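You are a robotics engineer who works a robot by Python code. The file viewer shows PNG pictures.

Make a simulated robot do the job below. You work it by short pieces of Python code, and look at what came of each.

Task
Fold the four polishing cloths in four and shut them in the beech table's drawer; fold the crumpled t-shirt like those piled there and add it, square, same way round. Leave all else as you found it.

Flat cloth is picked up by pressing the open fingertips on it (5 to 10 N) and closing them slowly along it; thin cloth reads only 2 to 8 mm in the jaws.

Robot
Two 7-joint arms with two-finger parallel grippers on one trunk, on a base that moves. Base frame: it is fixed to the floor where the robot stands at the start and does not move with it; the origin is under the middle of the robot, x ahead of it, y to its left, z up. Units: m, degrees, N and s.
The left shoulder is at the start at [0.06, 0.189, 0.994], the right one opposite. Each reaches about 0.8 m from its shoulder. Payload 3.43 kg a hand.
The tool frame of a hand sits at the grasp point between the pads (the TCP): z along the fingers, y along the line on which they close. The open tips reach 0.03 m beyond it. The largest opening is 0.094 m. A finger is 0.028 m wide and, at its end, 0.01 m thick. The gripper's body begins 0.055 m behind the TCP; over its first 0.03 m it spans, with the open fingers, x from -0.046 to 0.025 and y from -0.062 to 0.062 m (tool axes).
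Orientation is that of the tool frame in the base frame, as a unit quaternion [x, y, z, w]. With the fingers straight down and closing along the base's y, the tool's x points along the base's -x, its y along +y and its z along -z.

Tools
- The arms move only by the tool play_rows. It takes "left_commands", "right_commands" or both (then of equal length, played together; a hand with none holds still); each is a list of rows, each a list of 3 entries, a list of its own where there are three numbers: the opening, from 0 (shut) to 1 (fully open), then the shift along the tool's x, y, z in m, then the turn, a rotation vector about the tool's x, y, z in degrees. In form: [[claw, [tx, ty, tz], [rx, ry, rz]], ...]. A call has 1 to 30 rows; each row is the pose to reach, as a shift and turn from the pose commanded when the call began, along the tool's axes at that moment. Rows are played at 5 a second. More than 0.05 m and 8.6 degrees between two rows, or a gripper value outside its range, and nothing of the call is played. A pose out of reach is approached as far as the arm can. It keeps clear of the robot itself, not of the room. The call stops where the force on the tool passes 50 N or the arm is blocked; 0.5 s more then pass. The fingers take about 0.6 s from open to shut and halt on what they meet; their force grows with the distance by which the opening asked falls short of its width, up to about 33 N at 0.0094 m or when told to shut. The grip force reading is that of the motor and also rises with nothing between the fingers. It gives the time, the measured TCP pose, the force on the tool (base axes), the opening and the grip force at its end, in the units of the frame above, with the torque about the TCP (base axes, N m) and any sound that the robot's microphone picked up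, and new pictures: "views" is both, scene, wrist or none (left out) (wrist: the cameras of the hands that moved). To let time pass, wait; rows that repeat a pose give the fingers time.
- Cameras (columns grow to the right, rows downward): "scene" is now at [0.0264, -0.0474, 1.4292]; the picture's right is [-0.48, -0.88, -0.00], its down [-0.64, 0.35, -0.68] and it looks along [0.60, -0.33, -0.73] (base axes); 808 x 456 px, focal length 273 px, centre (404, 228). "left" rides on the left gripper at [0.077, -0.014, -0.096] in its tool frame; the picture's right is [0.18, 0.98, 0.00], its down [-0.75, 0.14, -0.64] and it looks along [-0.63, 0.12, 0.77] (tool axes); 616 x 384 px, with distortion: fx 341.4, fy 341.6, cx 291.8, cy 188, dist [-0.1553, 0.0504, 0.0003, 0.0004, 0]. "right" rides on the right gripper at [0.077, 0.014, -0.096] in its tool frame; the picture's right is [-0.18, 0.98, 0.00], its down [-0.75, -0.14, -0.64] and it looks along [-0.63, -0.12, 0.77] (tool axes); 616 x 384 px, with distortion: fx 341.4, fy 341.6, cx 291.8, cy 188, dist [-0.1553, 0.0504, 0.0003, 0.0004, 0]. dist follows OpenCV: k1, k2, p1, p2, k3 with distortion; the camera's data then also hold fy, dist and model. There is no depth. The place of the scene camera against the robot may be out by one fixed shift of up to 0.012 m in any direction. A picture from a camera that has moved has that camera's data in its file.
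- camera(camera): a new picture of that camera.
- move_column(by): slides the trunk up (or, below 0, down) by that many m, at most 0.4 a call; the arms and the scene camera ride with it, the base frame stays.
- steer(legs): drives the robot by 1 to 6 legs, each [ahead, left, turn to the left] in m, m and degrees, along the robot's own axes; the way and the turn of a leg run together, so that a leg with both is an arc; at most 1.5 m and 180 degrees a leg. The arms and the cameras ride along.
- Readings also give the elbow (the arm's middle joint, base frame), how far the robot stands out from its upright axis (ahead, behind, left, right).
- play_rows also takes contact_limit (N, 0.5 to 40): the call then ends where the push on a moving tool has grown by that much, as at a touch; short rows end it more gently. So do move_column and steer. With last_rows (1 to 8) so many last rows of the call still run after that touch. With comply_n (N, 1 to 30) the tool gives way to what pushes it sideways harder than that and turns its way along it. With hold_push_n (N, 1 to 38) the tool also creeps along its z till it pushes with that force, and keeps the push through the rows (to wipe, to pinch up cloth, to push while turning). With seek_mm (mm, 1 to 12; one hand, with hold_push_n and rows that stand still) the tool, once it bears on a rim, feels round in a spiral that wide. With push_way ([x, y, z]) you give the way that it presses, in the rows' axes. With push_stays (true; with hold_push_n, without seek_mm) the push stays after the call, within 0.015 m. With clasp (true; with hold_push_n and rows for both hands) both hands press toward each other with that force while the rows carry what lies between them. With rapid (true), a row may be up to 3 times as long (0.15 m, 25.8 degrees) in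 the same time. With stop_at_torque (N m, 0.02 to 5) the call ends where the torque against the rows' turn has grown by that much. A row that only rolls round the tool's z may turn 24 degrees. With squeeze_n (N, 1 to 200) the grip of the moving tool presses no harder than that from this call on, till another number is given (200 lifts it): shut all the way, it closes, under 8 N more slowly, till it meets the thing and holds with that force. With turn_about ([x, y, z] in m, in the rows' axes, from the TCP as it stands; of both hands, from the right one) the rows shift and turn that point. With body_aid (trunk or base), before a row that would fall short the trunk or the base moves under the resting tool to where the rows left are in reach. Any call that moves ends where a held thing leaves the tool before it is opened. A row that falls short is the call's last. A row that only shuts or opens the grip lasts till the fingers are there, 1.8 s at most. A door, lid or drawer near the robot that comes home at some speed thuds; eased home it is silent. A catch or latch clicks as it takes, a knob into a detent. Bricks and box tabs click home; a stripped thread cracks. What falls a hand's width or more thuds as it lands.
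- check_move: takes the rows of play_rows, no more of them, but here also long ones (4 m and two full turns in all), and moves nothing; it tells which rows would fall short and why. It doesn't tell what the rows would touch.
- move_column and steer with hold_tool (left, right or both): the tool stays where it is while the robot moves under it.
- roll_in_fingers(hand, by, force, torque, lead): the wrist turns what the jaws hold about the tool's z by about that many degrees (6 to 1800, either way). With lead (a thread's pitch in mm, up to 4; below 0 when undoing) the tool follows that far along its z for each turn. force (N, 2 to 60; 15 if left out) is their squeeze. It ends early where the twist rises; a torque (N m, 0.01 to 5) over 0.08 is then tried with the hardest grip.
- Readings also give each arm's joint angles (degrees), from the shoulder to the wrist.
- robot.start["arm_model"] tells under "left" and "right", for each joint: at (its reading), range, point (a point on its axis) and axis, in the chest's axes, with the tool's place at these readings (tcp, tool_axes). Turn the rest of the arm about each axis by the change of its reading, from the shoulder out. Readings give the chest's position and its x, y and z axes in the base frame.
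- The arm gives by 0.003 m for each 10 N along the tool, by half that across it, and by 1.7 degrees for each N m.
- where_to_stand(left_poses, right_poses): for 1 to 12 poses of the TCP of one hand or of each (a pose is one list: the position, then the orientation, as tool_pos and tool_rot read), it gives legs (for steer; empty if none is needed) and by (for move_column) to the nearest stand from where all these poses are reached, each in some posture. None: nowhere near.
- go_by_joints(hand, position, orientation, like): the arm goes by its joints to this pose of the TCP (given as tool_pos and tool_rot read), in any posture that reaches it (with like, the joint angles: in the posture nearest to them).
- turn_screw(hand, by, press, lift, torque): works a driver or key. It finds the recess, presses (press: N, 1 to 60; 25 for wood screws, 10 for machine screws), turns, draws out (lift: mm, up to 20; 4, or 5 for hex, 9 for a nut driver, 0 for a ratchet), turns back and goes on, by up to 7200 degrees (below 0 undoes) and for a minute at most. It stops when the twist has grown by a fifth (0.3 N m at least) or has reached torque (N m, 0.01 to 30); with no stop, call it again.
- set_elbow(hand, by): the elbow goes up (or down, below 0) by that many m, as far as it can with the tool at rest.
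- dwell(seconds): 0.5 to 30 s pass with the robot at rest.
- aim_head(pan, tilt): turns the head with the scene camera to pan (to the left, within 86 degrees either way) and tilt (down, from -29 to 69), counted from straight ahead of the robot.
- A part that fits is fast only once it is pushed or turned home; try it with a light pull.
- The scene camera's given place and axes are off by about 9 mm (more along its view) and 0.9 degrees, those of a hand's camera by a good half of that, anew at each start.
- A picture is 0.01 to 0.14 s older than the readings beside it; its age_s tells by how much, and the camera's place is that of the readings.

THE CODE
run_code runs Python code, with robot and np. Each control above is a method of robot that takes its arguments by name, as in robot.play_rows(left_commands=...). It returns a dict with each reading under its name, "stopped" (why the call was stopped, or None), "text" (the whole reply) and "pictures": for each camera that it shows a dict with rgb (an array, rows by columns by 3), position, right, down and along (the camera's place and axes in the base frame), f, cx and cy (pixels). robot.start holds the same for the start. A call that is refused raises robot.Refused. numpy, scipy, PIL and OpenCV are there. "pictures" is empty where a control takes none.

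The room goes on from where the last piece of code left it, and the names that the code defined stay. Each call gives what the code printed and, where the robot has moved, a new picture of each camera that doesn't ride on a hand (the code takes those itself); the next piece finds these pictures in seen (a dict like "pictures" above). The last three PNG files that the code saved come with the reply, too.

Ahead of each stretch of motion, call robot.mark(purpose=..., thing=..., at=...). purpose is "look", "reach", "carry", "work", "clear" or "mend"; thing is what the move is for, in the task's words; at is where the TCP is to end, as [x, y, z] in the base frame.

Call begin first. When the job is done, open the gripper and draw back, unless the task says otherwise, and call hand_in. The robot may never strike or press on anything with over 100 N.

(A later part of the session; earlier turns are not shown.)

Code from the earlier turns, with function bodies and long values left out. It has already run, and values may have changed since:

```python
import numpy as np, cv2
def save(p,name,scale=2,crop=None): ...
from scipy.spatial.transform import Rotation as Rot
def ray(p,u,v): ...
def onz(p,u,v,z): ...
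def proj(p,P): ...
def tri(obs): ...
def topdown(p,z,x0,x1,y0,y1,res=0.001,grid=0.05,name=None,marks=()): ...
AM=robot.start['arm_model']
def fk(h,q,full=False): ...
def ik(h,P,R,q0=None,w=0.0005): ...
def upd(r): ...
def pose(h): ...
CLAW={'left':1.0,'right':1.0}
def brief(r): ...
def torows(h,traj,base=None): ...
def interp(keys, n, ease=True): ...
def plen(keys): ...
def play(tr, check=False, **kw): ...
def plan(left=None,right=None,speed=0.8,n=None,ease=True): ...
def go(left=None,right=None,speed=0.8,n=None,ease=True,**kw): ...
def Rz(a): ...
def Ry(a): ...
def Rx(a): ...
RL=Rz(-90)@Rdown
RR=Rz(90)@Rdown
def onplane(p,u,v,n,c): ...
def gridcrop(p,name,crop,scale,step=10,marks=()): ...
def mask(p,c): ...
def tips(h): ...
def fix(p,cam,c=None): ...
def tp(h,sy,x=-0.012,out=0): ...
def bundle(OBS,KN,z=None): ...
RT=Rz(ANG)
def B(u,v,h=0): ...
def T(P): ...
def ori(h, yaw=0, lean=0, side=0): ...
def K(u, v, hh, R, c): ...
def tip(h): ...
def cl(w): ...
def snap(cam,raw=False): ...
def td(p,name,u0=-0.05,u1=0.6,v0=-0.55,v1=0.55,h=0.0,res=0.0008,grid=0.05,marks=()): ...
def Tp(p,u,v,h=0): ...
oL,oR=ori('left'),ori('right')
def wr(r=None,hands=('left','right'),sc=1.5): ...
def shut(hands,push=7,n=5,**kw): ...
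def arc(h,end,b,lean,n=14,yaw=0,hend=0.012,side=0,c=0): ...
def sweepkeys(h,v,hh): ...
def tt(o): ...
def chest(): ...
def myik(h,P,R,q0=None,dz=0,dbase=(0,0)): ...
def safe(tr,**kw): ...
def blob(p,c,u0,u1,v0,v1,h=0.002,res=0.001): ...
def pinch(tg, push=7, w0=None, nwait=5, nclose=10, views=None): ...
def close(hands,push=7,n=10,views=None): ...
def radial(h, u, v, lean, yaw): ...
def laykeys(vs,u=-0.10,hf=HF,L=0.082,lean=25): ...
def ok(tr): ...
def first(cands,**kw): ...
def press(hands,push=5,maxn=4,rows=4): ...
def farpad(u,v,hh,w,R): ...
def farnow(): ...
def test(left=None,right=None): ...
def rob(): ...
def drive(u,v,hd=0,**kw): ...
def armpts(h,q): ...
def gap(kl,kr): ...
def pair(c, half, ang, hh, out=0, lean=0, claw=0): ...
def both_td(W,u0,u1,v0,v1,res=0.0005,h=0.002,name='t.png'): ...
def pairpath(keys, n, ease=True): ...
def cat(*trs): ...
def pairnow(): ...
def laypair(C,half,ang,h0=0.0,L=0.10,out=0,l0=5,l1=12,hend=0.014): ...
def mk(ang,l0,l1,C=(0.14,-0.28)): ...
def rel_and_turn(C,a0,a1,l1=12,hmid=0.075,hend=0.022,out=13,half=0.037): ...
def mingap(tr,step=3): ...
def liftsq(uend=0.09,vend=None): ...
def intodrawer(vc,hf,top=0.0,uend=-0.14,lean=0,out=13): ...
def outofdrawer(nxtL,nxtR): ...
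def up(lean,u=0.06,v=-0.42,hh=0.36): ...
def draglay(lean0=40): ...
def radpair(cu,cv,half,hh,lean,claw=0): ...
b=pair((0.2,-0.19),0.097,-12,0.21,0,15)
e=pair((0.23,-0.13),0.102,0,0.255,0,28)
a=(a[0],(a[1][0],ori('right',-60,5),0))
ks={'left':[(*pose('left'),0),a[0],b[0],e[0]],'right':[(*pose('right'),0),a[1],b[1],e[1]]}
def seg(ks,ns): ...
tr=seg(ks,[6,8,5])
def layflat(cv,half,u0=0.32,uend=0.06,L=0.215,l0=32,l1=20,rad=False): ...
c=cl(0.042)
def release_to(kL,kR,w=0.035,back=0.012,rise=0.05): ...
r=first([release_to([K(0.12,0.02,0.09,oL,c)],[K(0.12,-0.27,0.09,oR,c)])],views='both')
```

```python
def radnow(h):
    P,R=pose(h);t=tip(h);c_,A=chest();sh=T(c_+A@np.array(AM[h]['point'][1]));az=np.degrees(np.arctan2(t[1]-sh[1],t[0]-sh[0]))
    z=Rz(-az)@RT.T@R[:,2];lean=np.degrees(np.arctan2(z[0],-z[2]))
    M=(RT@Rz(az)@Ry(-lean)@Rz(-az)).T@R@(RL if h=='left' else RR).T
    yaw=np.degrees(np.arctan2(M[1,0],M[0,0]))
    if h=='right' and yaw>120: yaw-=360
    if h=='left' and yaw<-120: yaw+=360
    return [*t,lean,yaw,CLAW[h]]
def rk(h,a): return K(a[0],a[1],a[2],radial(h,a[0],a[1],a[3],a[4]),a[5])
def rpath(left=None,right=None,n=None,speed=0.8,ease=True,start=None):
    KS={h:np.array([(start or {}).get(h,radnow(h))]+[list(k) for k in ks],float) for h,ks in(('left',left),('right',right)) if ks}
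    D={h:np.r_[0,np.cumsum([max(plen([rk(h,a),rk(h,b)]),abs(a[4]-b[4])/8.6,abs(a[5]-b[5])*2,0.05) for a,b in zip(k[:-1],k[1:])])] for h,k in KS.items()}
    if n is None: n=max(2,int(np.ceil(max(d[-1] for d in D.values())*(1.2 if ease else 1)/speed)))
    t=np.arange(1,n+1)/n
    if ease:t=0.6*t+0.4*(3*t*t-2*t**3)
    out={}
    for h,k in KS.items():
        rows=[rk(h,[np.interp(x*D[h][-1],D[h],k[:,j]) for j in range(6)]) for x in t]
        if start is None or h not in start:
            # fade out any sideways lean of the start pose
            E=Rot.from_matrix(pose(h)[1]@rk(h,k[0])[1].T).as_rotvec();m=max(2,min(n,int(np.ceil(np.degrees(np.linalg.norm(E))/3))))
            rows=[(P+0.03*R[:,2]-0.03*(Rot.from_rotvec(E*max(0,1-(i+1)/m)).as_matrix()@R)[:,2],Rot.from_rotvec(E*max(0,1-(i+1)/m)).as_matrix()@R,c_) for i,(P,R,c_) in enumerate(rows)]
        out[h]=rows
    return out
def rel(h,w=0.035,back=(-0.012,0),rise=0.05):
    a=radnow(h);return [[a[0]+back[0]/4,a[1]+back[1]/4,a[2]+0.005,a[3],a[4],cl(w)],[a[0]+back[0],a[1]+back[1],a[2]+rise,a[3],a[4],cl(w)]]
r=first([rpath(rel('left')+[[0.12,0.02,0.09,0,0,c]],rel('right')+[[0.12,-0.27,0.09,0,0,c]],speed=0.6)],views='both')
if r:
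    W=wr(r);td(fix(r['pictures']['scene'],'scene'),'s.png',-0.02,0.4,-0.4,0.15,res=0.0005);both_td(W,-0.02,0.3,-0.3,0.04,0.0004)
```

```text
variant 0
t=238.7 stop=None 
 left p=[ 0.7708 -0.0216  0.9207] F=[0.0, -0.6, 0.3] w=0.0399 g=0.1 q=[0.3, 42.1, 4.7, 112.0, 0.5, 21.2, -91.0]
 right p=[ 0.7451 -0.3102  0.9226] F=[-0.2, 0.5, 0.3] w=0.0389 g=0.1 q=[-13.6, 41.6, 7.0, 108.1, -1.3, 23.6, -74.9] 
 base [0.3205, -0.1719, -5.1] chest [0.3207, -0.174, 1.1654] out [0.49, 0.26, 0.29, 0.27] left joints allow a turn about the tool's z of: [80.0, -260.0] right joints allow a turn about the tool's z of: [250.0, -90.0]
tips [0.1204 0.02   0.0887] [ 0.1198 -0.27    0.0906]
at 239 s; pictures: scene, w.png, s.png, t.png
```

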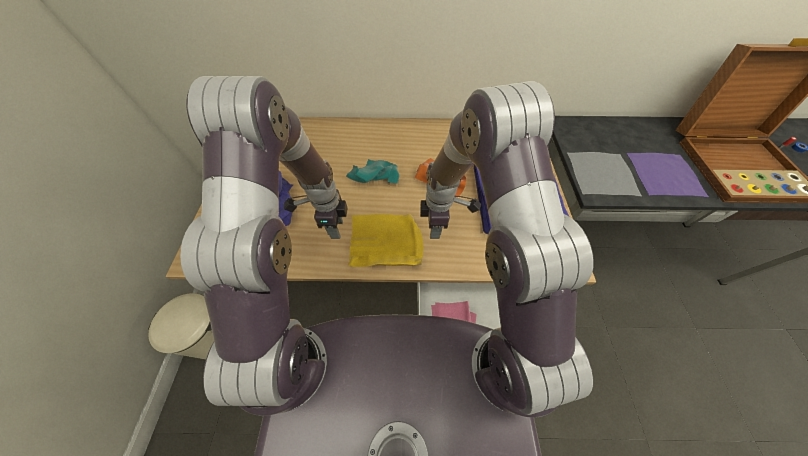

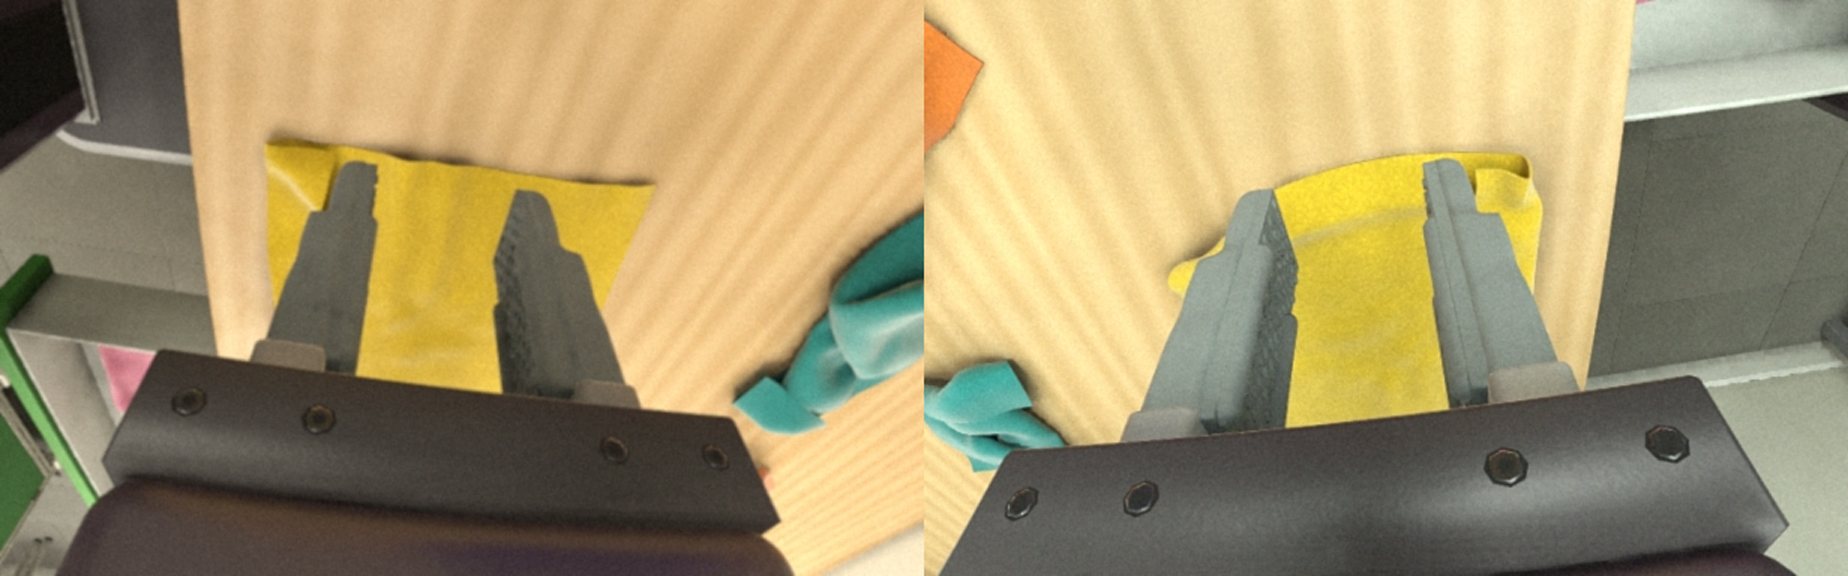

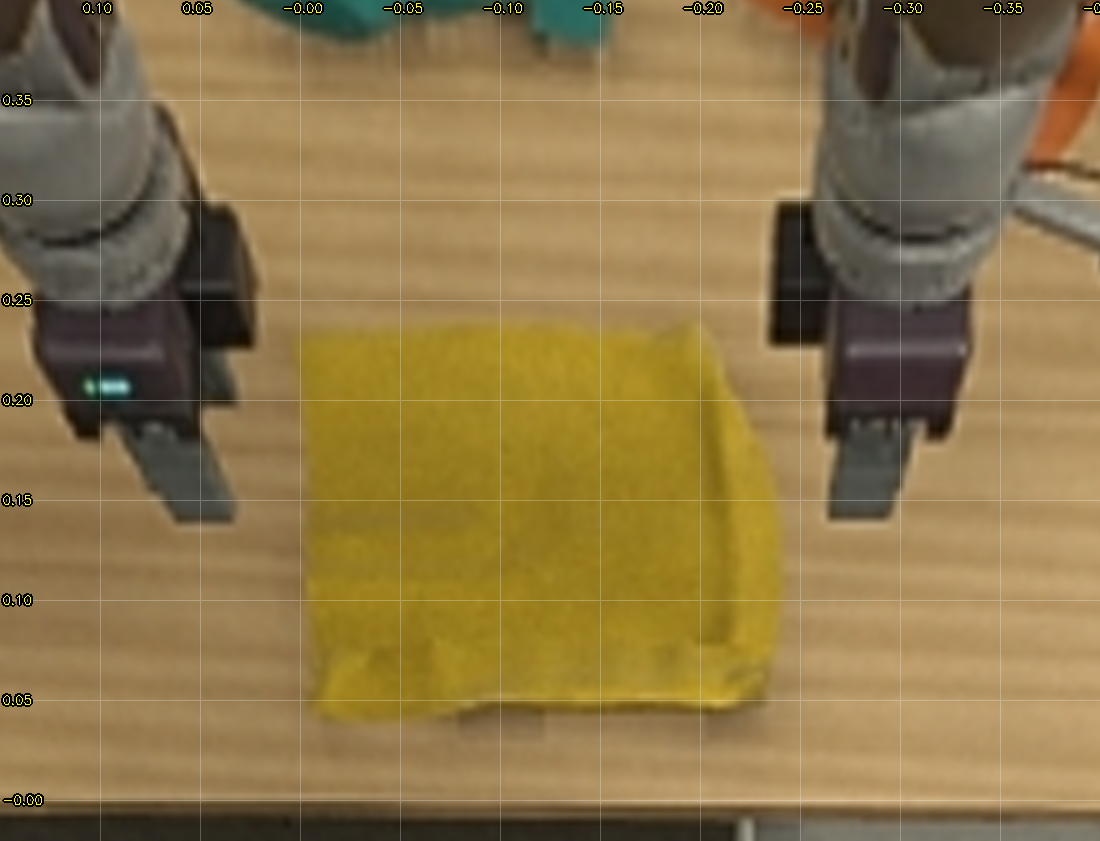

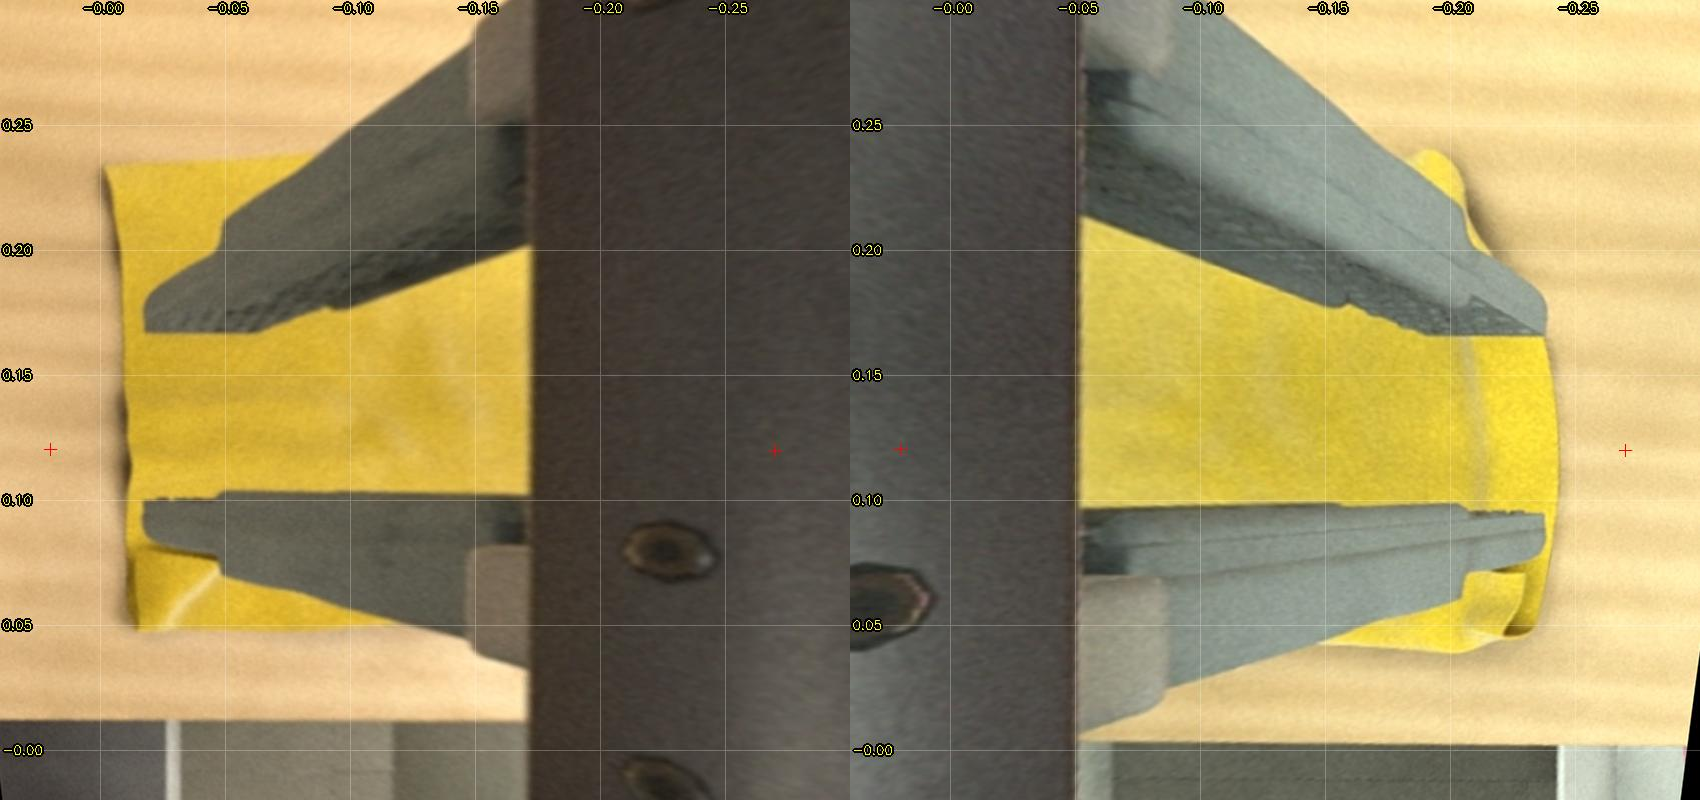

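```python
robot.mark(purpose="work",thing="yellow polishing cloth, first fold",at=list(B(0.116,-0.03,0.03)))
r=first([rpath([[0.117,-0.029,0.04,0,0,c],[0.117,-0.029,0.014,0,0,c]],[[0.116,-0.221,0.04,0,0,c],[0.116,-0.221,0.016,0,0,c]],speed=0.6)])
r=pinch({'left':(0.117,-0.029,0.006,oL),'right':(0.116,-0.221,0.006,oR)},nclose=4,views='wrist')
W=wr(r)
pn=pairnow();hf=pn[2]-0.001
if min(r['left_width'],r['right_width'])>0.0019:
    r=first([pairpath([pn+[0,0,0],[pn[0]+0.01,pn[1],hf,0,0.07,0,0,0],[pn[0]+0.05,pn[1],hf,0,0.135,0,0,0]],7)],views='both')
    if r:
        W=wr(r);save(r['pictures']['scene'],'a.png',6,(320,170,460,270))
```

```text
variant 0
t=240.1 stop=None 
 left p=[ 0.7622 -0.0698  0.8459] F=[-0.1, -0.6, 0.3] w=0.0399 g=0.1 q=[-7.2, 52.5, 8.7, 106.2, 0.9, 12.6, -83.9]
 right p=[ 0.7451 -0.2614  0.8477] F=[-0.2, 0.3, 0.3] w=0.0389 g=0.1 q=[-20.3, 52.9, 10.0, 100.3, 0.3, 16.5, -69.7] 
 base [0.3205, -0.1719, -5.1] chest [0.3203, -0.174, 1.1654] out [0.48, 0.26, 0.26, 0.27] left joints allow a turn about the tool's z of: [90.0, -250.0] right joints allow a turn about the tool's z of: [240.0, -100.0]
tips [ 0.116  -0.0288  0.0139] [ 0.1158 -0.2209  0.0157]
pressed {'left': (array([ 0.1181, -0.0294,  0.001 ]), [-0.4, -0.4, 8.4]), 'right': (array([ 0.1167, -0.2204,  0.0004]), [-1.2, -0.1, 8.6])}
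t=248.5 stop=None 
 left p=[ 0.7636 -0.0708  0.8331] F=[-0.2, -1.9, 4.8] w=0.0026 g=4.1 q=[-7.7, 54.6, 9.3, 104.4, -2.3, 11.5, -80.0]
 right p=[ 0.7463 -0.2604  0.8344] F=[-0.9, 2.9, 7.4] w=0.0023 g=33.1 q=[-20.3, 55.2, 10.4, 98.2, 0.5, 16.2, -70.4] 
 base [0.3205, -0.1719, -5.1] chest [0.3195, -0.1736, 1.1655] out [0.48, 0.26, 0.26, 0.27] left joints allow a turn about the tool's z of: [90.0, -250.0] right joints allow a turn about the tool's z of: [240.0, -100.0]
variant 0
t=251.1 stop=None 
 left p=[ 0.813  -0.0753  0.9647] F=[-0.2, -0.7, 0.5] w=0.0026 g=3.9 q=[-6.5, 42.7, 1.1, 101.3, 0.4, 35.1, -84.3]
 right p=[ 0.7956 -0.2641  0.9649] F=[-0.2, 0.4, 0.1] w=0.0023 g=33.3 q=[-18.4, 43.9, 2.7, 95.7, -0.3, 37.2, -71.0] 
 base [0.3205, -0.1719, -5.1] chest [0.3208, -0.1737, 1.1657] out [0.53, 0.26, 0.26, 0.27] left joints allow a turn about the tool's z of: [90.0, -250.0] right joints allow a turn about the tool's z of: [240.0, -100.0]
tips [ 0.1669 -0.0299  0.1327] [ 0.1665 -0.2194  0.1329]
at 252 s; pictures: scene, w.png, a.png
```

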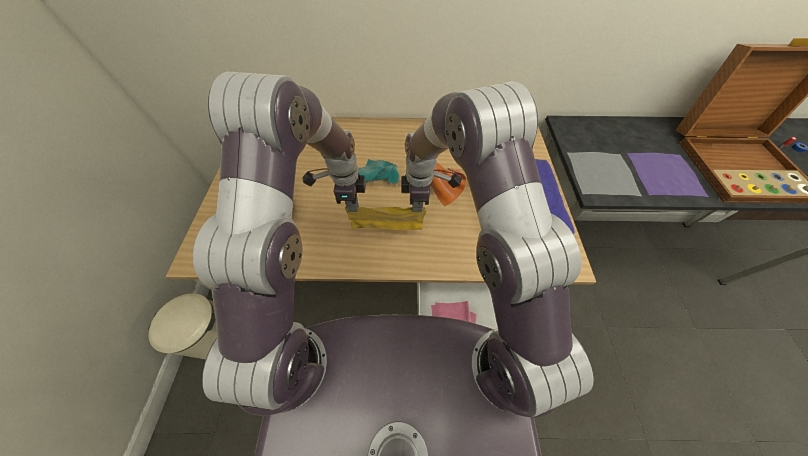

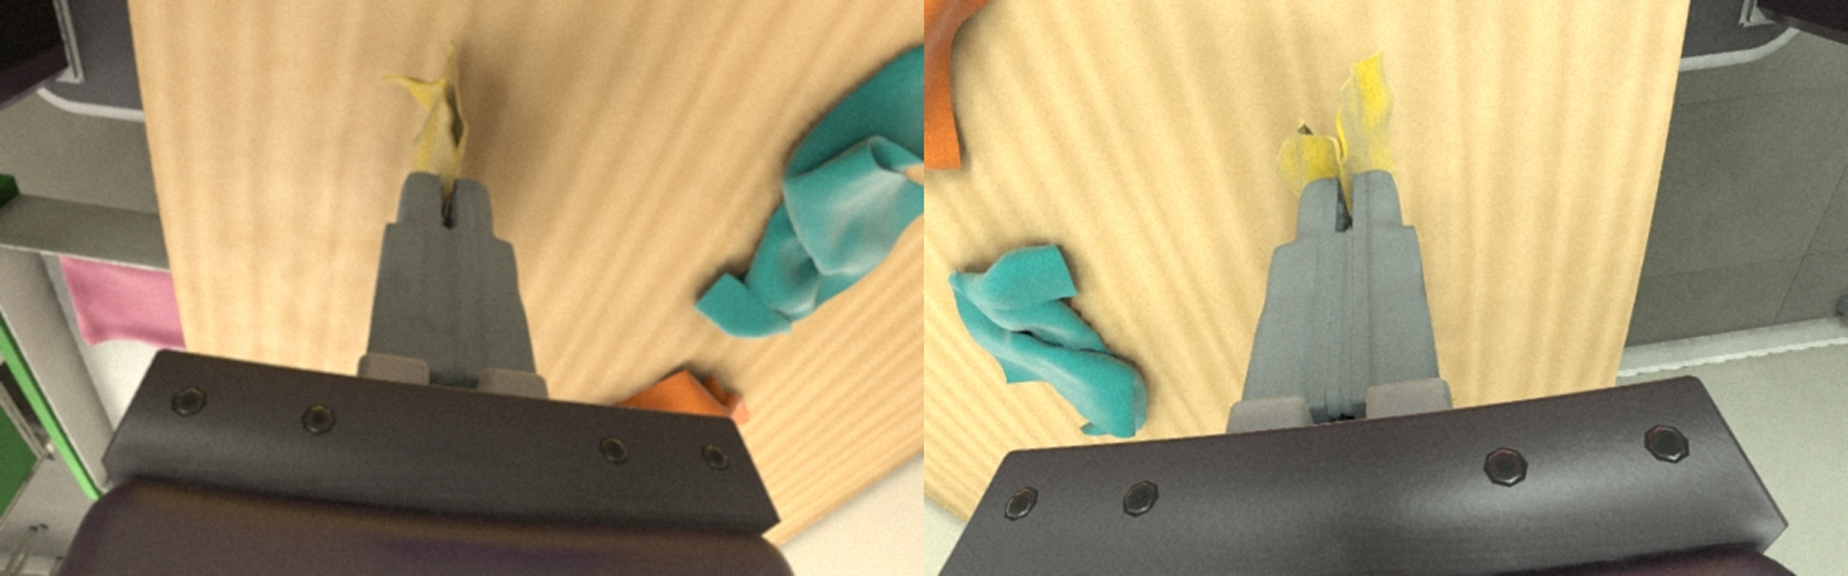

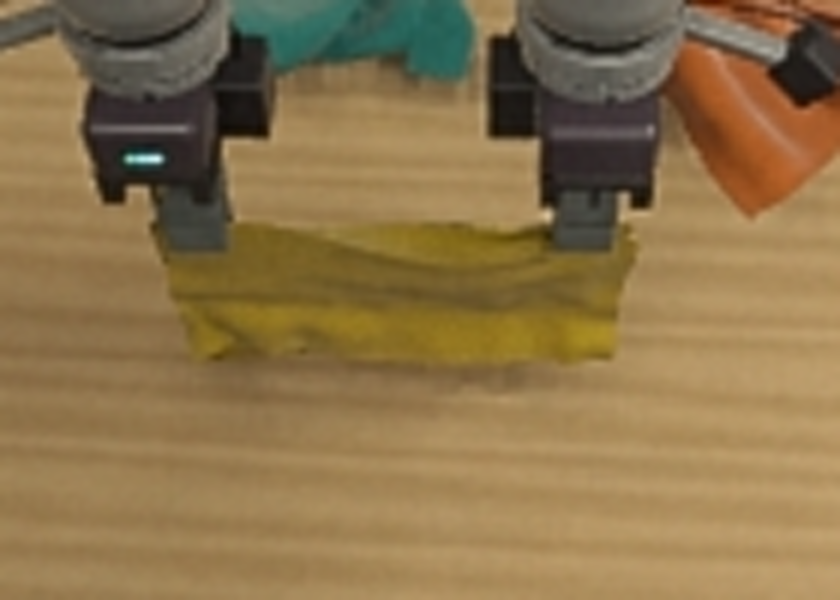

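```python
pn=pairnow();hf=pn[2]
def mk1(ang,l0,l1,C,hend=0.016):
    lk=laypair(C,hf,ang,l0=l0,l1=l1,hend=hend);pn=pairnow()
    return cat(pairpath([pn+[0,0,0],lk[0]],9),pairpath(lk,11,False))
C=(0.15,-0.15)
opts=[(45,10,32),(-45,10,32),(38,10,32),(-38,10,32),(45,8,24),(-45,8,24)]
for o_ in opts:
    tr=mk1(*o_,C);g,t=ok(tr);print(o_,g,mingap(tr) if g else t[:150])
```

```text
(45, 10, 32) False right hand would fall short: row 20 (row 20: joint 3, 7 at its end (1 is at the shoulder); short by 0.017 m and 3.0 degrees; another posture of the ar
(-45, 10, 32) False left hand would fall short: row 19, 20 (row 19: joint 3, 7 at its end (1 is at the shoulder); short by 0.01 m and 2.0 degrees; another posture of the 
(38, 10, 32) False right hand would fall short: row 19, 20 (row 19: joint 3, 7 at its end (1 is at the shoulder); short by 0.004 m and 1.0 degrees; another posture of th
(-38, 10, 32) False left hand would fall short: row 19, 20 (row 19: joint 3, 7 at its end (1 is at the shoulder); short by 0.01 m and 2.0 degrees; another posture of the 
(45, 8, 24) True 0.048
(-45, 8, 24) True 0.08
at 254 s; pictures: scene
```

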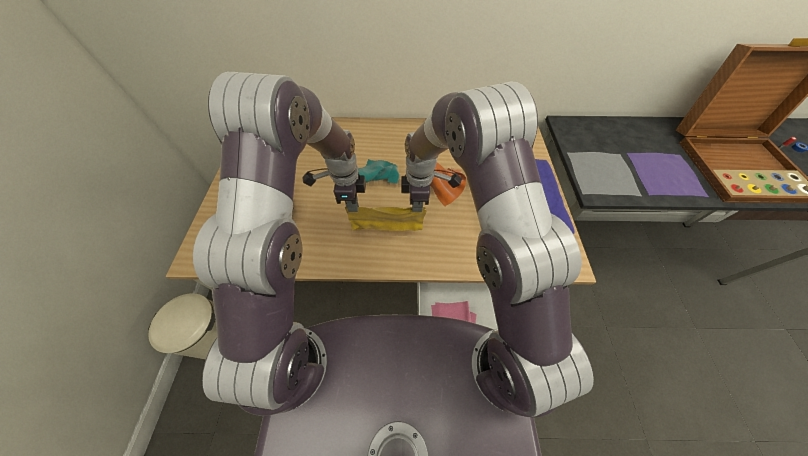

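```python
r=first([mk1(-45,8,24,C)],views='both')
if r: W=wr(r);both_td(W,-0.02,0.32,-0.33,0.02,0.0004)
```

```text
variant 0
t=259.1 stop=None 
 left p=[ 0.8244 -0.0923  0.8453] F=[-0.3, -0.9, 0.2] w=0.0026 g=4.3 q=[-0.9, 18.8, 89.3, 36.4, 44.6, 23.9, -173.6]
 right p=[ 0.6783 -0.2146  0.8455] F=[0.0, 0.5, 0.4] w=0.0023 g=32.6 q=[-44.4, 34.1, 45.3, 89.2, -66.6, 26.2, 63.5] 
 base [0.3205, -0.1719, -5.1] chest [0.3203, -0.1732, 1.1655] out [0.53, 0.26, 0.26, 0.28] left joints allow a turn about the tool's z of: [0.0, -360.0] right joints allow a turn about the tool's z of: [140.0, -250.0]
tips [ 0.1887 -0.0543  0.0159] [ 0.0537 -0.1889  0.0161]
at 259 s; pictures: scene, w.png, t.png
```

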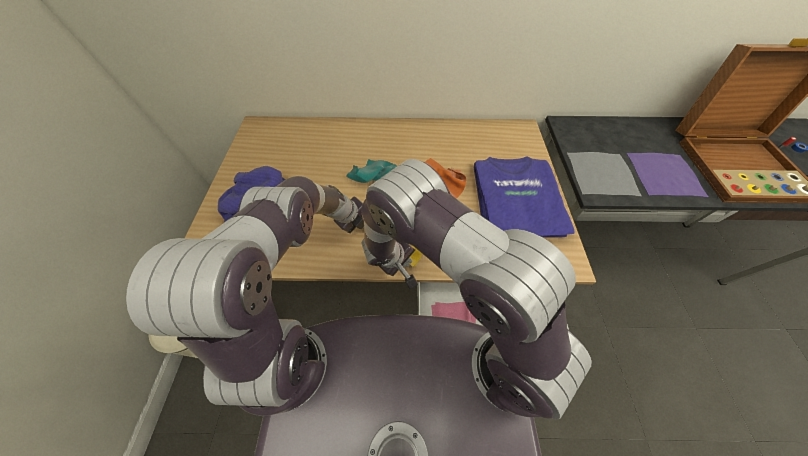

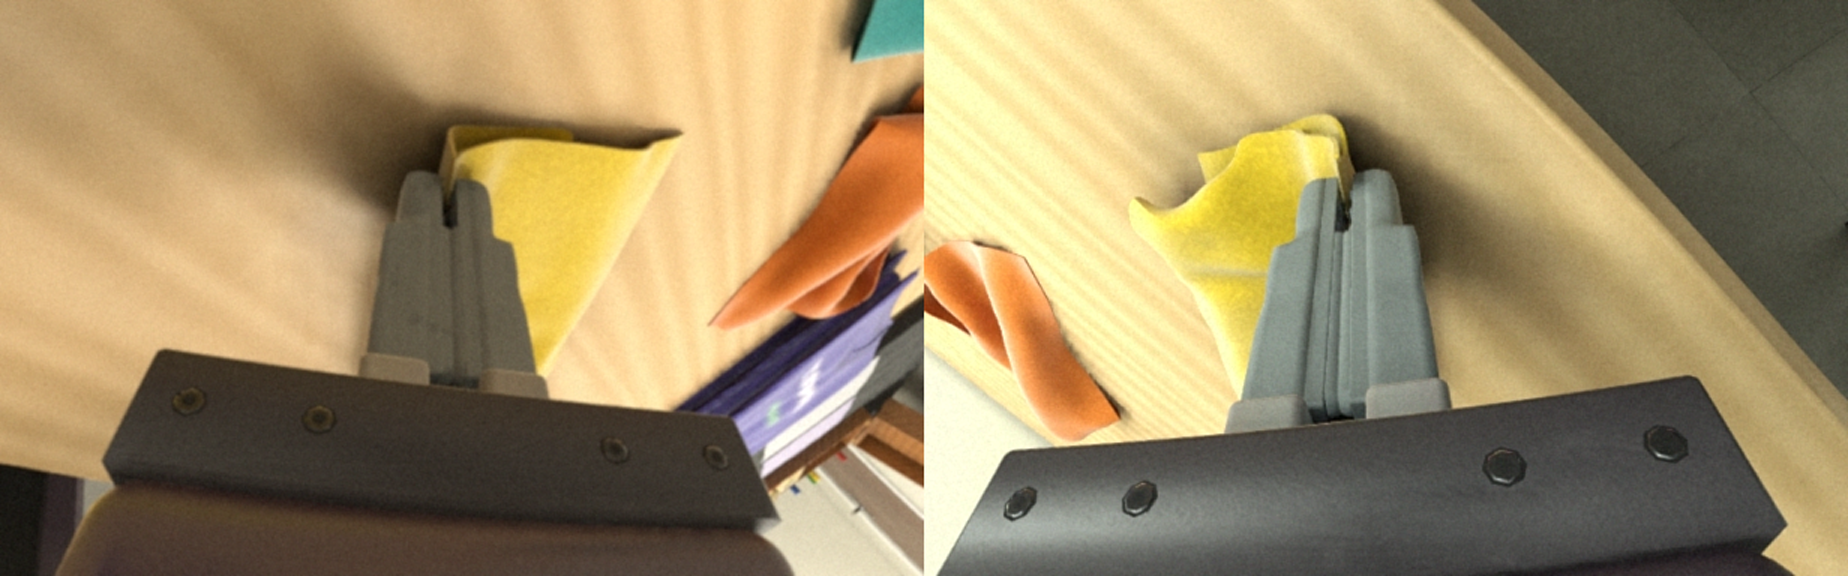

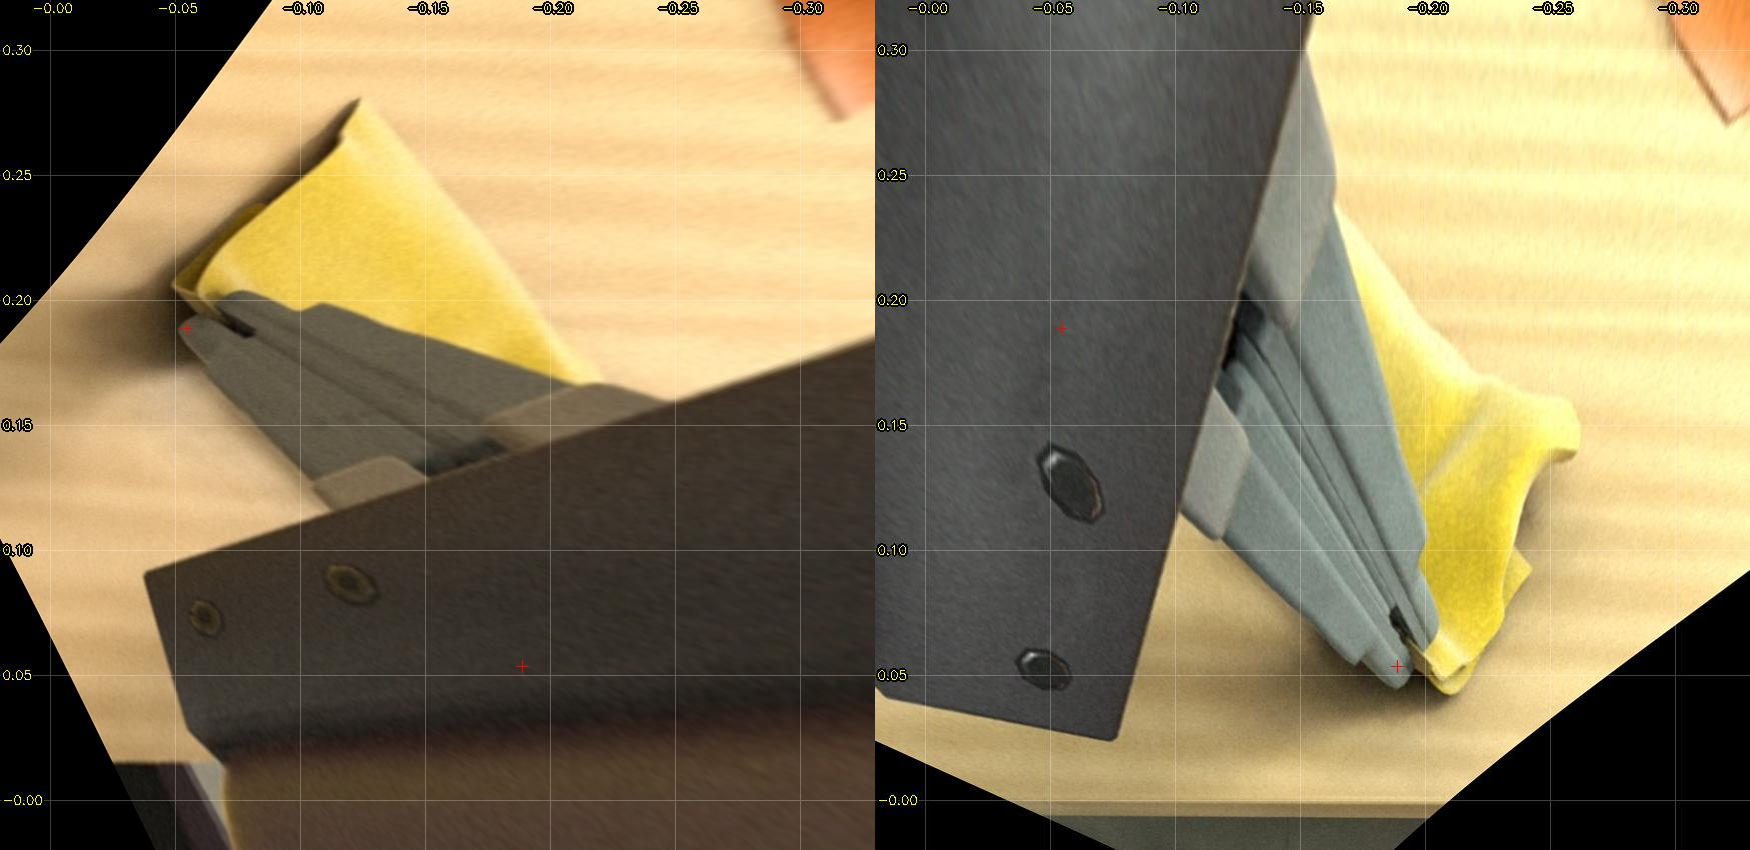

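```python
robot.mark(purpose="mend",thing="yellow polishing cloth, uneven fold",at=list(B(0.25,-0.13,0.08)))
pn=pairnow();f=Rz(-45)[:2,0];p=np.array(pn[:2]);c=cl(0.034)
tr=cat(pairpath([pn+[0,24,0],[*(p-0.004*f),pn[2],-45,pn[4]+0.007,0,24,c]],3,False),
 pairpath([[*(p-0.004*f),pn[2],-45,pn[4]+0.007,0,24,c],[*(p-0.02*f),pn[2],-43,0.055,0,18,c],[*(p+0.08*f),0.11,-45,0.07,0,0,c]],11))
r=first([tr],views='both')
if r:
    W=wr(r);both_td(W,-0.02,0.32,-0.33,0.02,0.0004);td(fix(r['pictures']['scene'],'scene'),'s.png',-0.02,0.4,-0.4,0.15,res=0.0005)
```

```text
variant 0
t=263.2 stop=None 
 left p=[ 0.8956 -0.1541  0.9022] F=[-0.6, -0.7, 0.0] w=0.0323 g=0.1 q=[-13.3, 51.1, 37.3, 36.7, -0.4, 54.5, -121.5]
 right p=[ 0.7275 -0.2952  0.9022] F=[-0.1, 0.5, 0.1] w=0.0323 g=0.2 q=[-16.1, 41.7, 10.8, 109.5, 0.2, 17.8, -29.0] 
 base [0.3205, -0.1719, -5.1] chest [0.321, -0.1742, 1.1665] out [0.64, 0.26, 0.27, 0.27] left joints allow a turn about the tool's z of: [50.0, -290.0] right joints allow a turn about the tool's z of: [200.0, -140.0]
tips [ 0.2564 -0.1009  0.0702] [ 0.1013 -0.2562  0.0702]
at 263 s; pictures: scene, w.png, t.png, s.png
```

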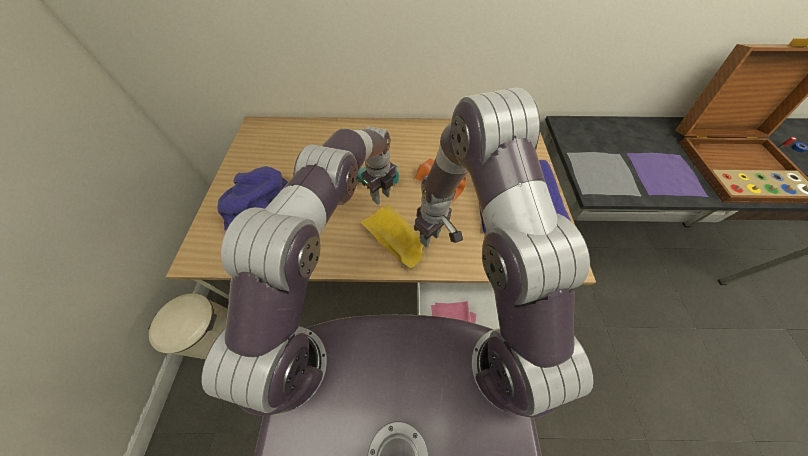

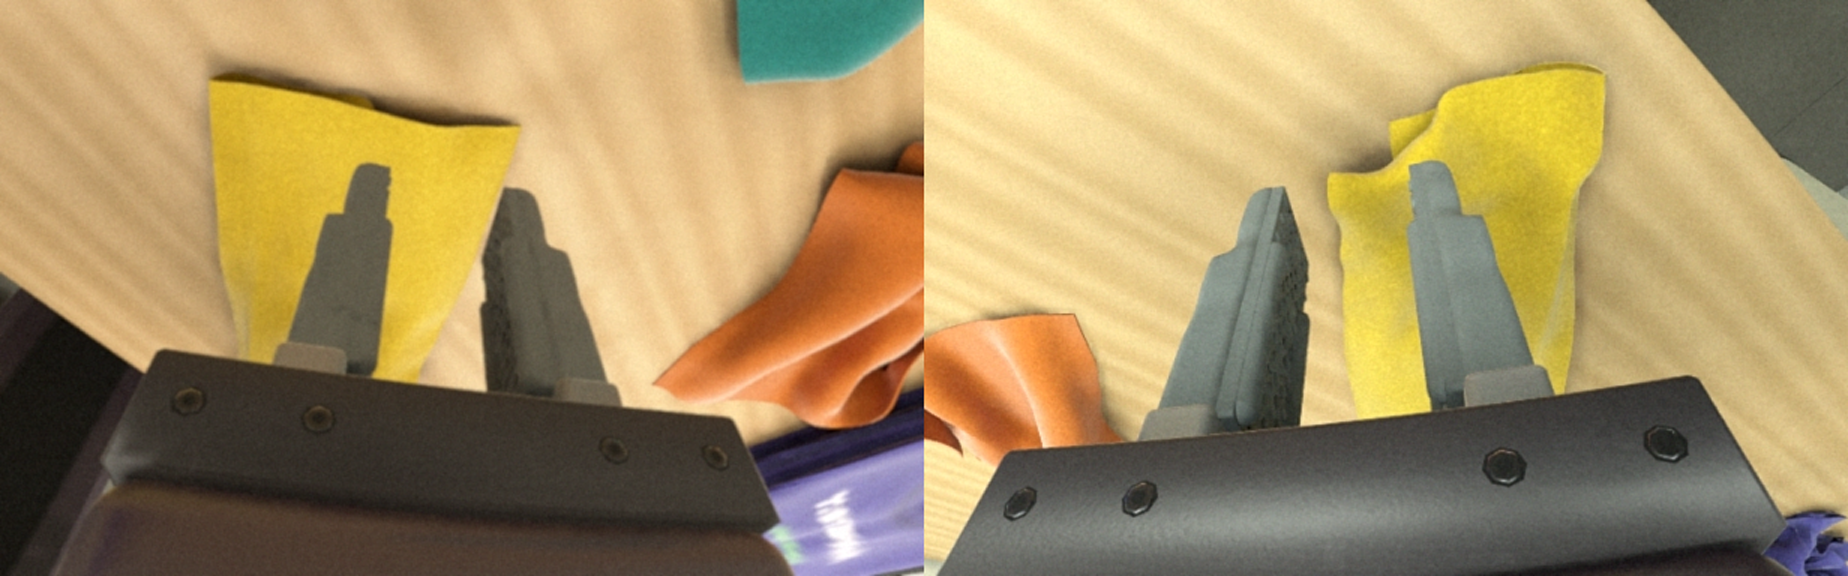

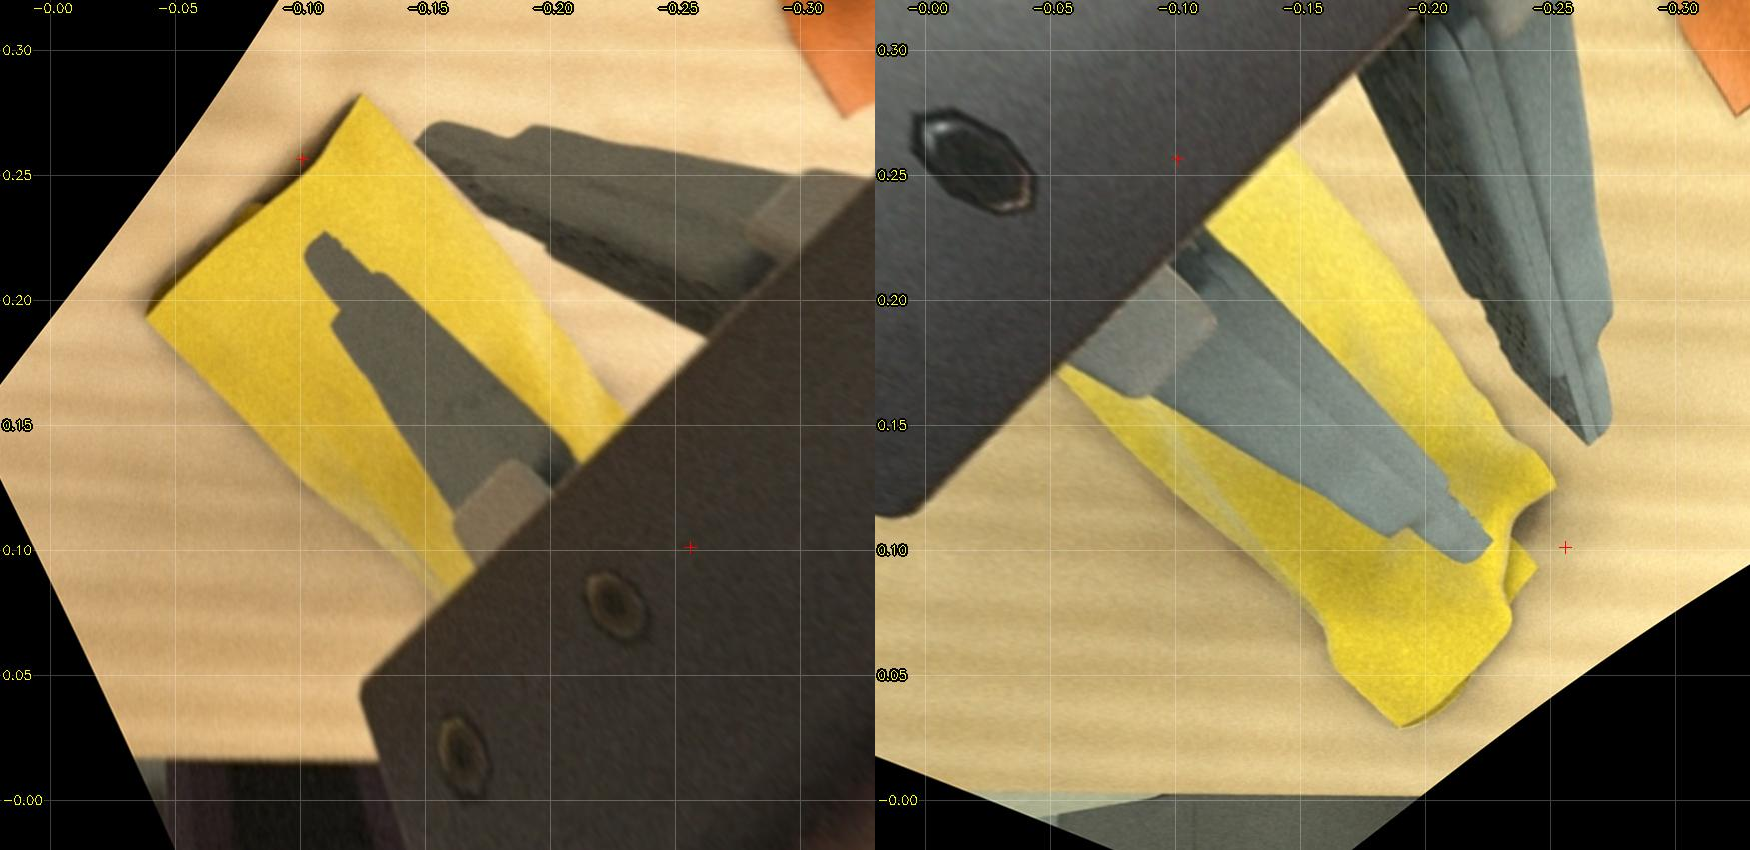

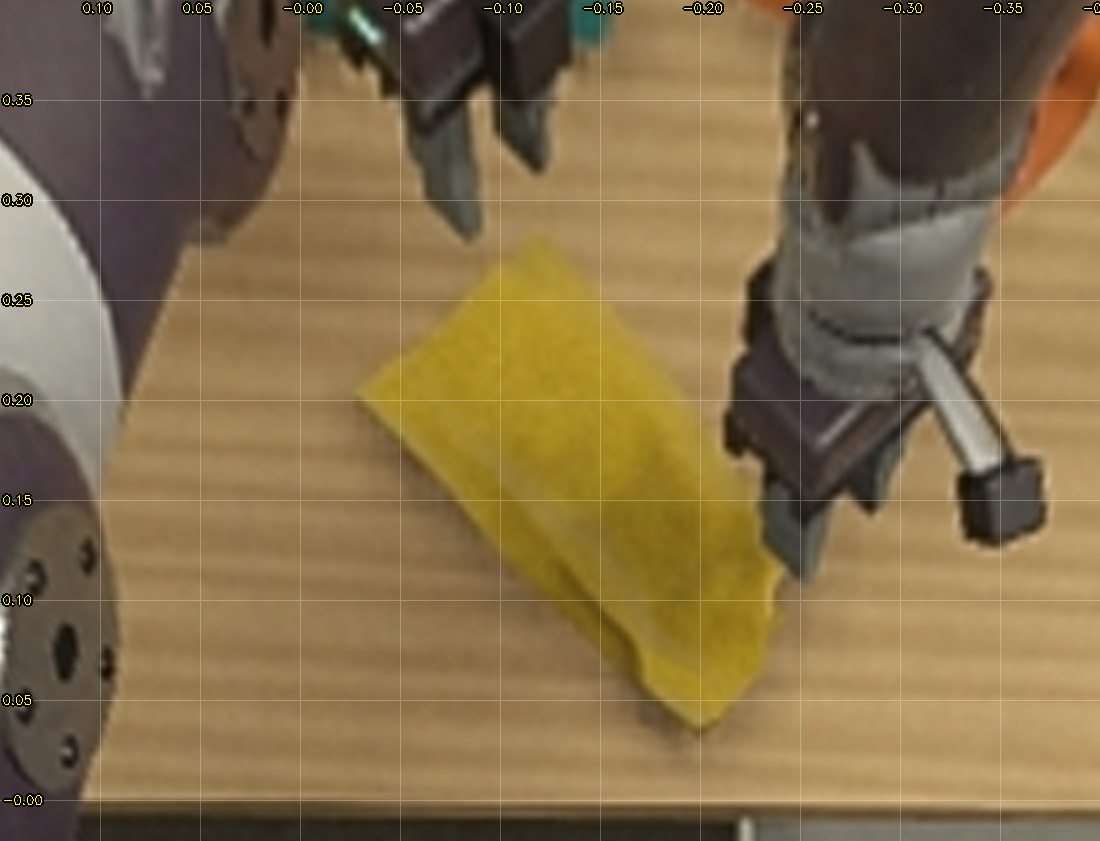

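```python
Wprev=W['right']
def tilted(h,yaw,tilt):
    # tilt>0: the camera side goes down, fingers point away from the camera side
    return ori(h,yaw)@Ry(-tilt)
Rt=tilted('right',40,28);print(RT.T@Rt)
r=first([plan(right=[K(0.125,-0.275,0.06,tilted('right',0,8),cl(.07)),K(0.14,-0.275,0.02,Rt,cl(.09))]),plan(right=[K(0.14,-0.275,0.02,tilted('right',25,20),cl(.09))])],views='wrist')
if r: W=wr(r,('right',),2.5)
```

```text
[[ 0.5675 -0.766  -0.3018]
 [-0.6764 -0.6428  0.3596]
 [-0.4695  0.     -0.8829]]
variant 0
t=267.0 stop=None 
 left p=[ 0.8956 -0.1544  0.9023] F=[-0.5, -0.9, 0.0] w=0.0323 g=0.1 q=[-13.3, 51.0, 37.4, 36.8, -0.4, 54.4, -121.5]
 right p=[ 0.7718 -0.3296  0.8476] F=[-0.3, 0.3, 0.4] w=0.0901 g=0.1 q=[0.2, 61.9, 13.4, 75.3, 27.2, 51.8, -151.2] 
 base [0.3205, -0.1719, -5.1] chest [0.3213, -0.1746, 1.1665] out [0.64, 0.26, 0.27, 0.26] right joints allow a turn about the tool's z of: [320.0, -20.0]
tips [ 0.2565 -0.1012  0.0703] [ 0.1391 -0.2759  0.0192]
at 267 s; pictures: scene, w.png
```

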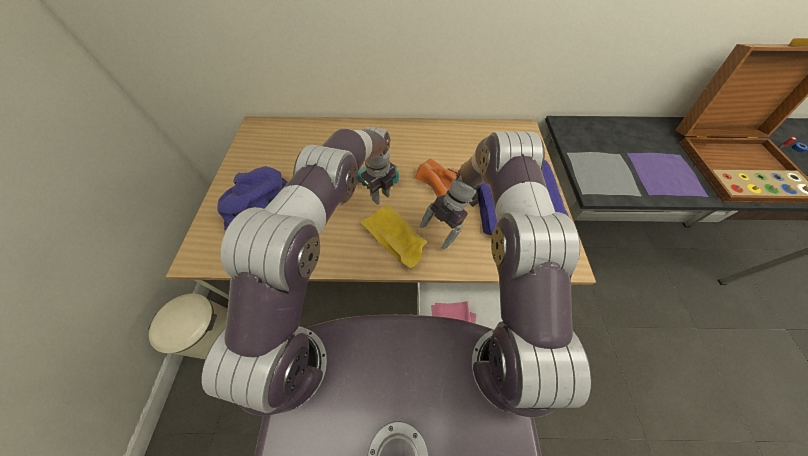

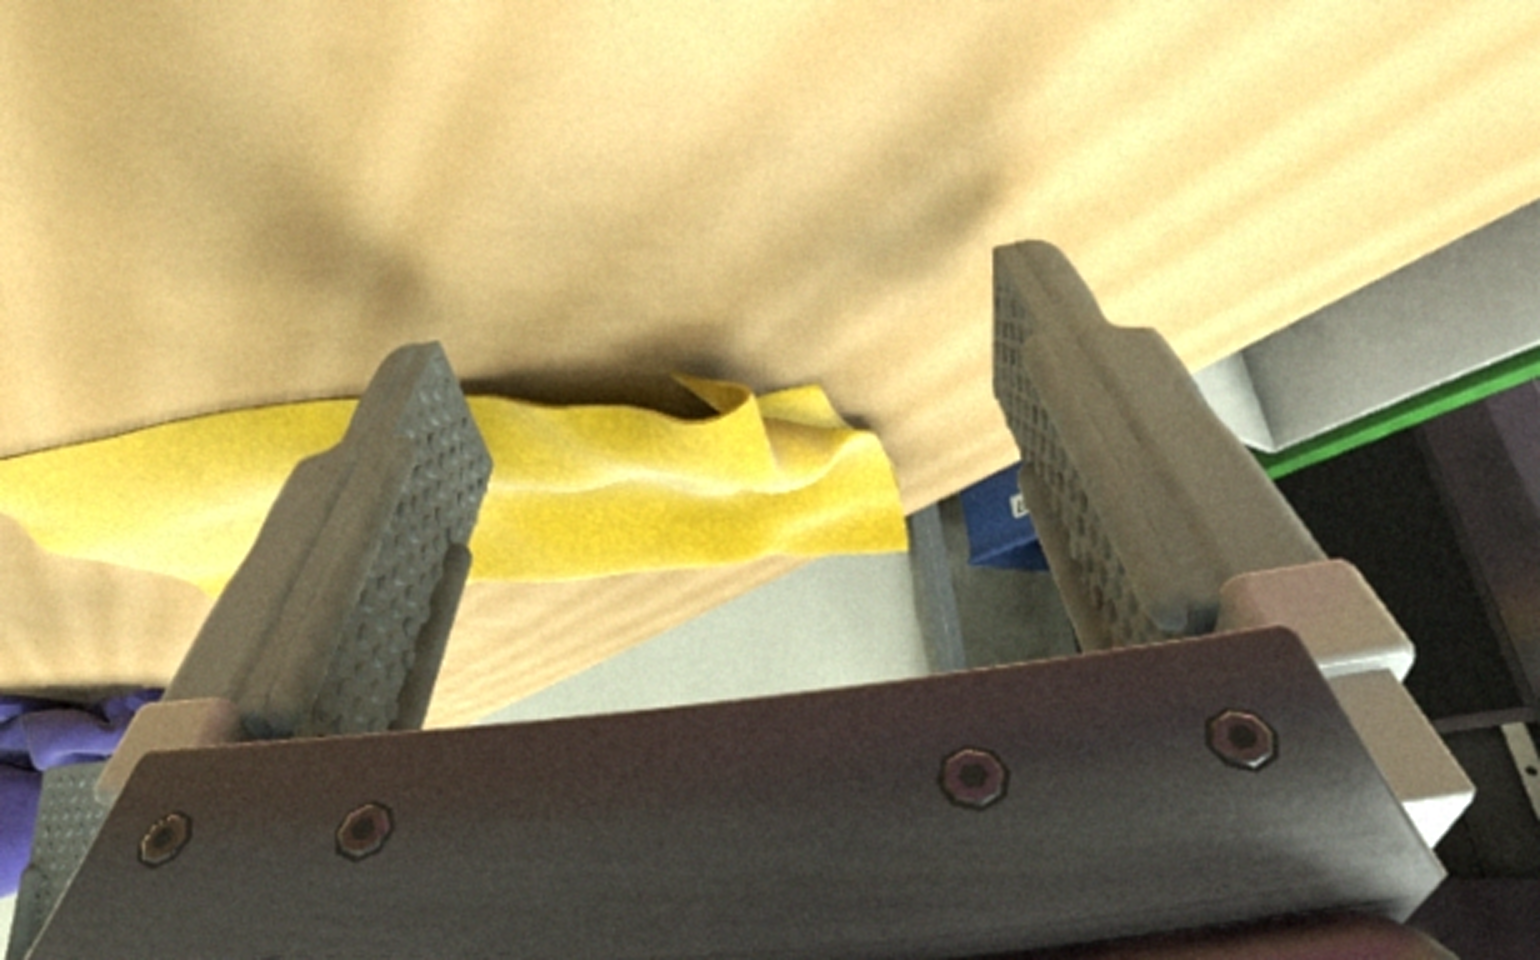

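```python
c=cl(0.075);pp=np.array([0.1245,-0.1275]);o45=ori('right',43)
robot.mark(purpose="mend",thing="yellow polishing cloth, wipe the tucks open on the table's edge",at=list(B(0.05,-0.1,0.03)))
tr=plan(left=[K(0.2,0.05,0.12,ori('left',-15),cl(.042)),K(0.10,0.13,0.13,oL,cl(.042))],right=[K(0.135,-0.25,0.06,tilted('right',42,18),c),K(*pp,0.055,o45,c),K(*pp,0.016,o45,c)])
r=first([tr],views='wrist')
if r:
    W=wr(r,('right',),2);td(W['right'],'t.png',-0.02,0.32,-0.33,0.02,res=0.0004,marks=[tip('right')])
    def slide(keys,n,h='right'):
        t0=tip(h);ks=[(*pose(h),CLAW[h])]+[K(u,v,t0[2],ori(h,y),CLAW[h]) for u,v,y in keys]
        return {h:interp(ks,n)}
    print(ok(slide([(0.13,-0.1,0),(0.05,-0.1,0),(0.13,-0.08,0),(0.12,-0.06,-90),(0.012,-0.05,-90),(0.12,-0.08,-90)],30)))
```

```text
variant 0
t=270.1 stop=None 
 left p=[0.7604 0.0904 0.9627] F=[-0.2, -0.9, 0.3] w=0.0413 g=0.1 q=[17.3, 11.8, 48.8, 83.8, 0.2, 35.6, -107.8]
 right p=[ 0.7625 -0.1684  0.8494] F=[-0.1, 0.3, 0.2] w=0.0742 g=0.1 q=[-31.4, 49.8, 25.2, 76.2, -0.4, 28.6, -101.0] 
 base [0.3205, -0.1719, -5.1] chest [0.3205, -0.1728, 1.1653] out [0.5, 0.26, 0.4, 0.28] left joints allow a turn about the tool's z of: [60.0, -280.0] right joints allow a turn about the tool's z of: [270.0, -70.0]
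tips [0.1003 0.1307 0.1307] [ 0.1251 -0.1269  0.0174]
(True, 'every row is in reach')
at 270 s; pictures: scene, w.png, t.png
```

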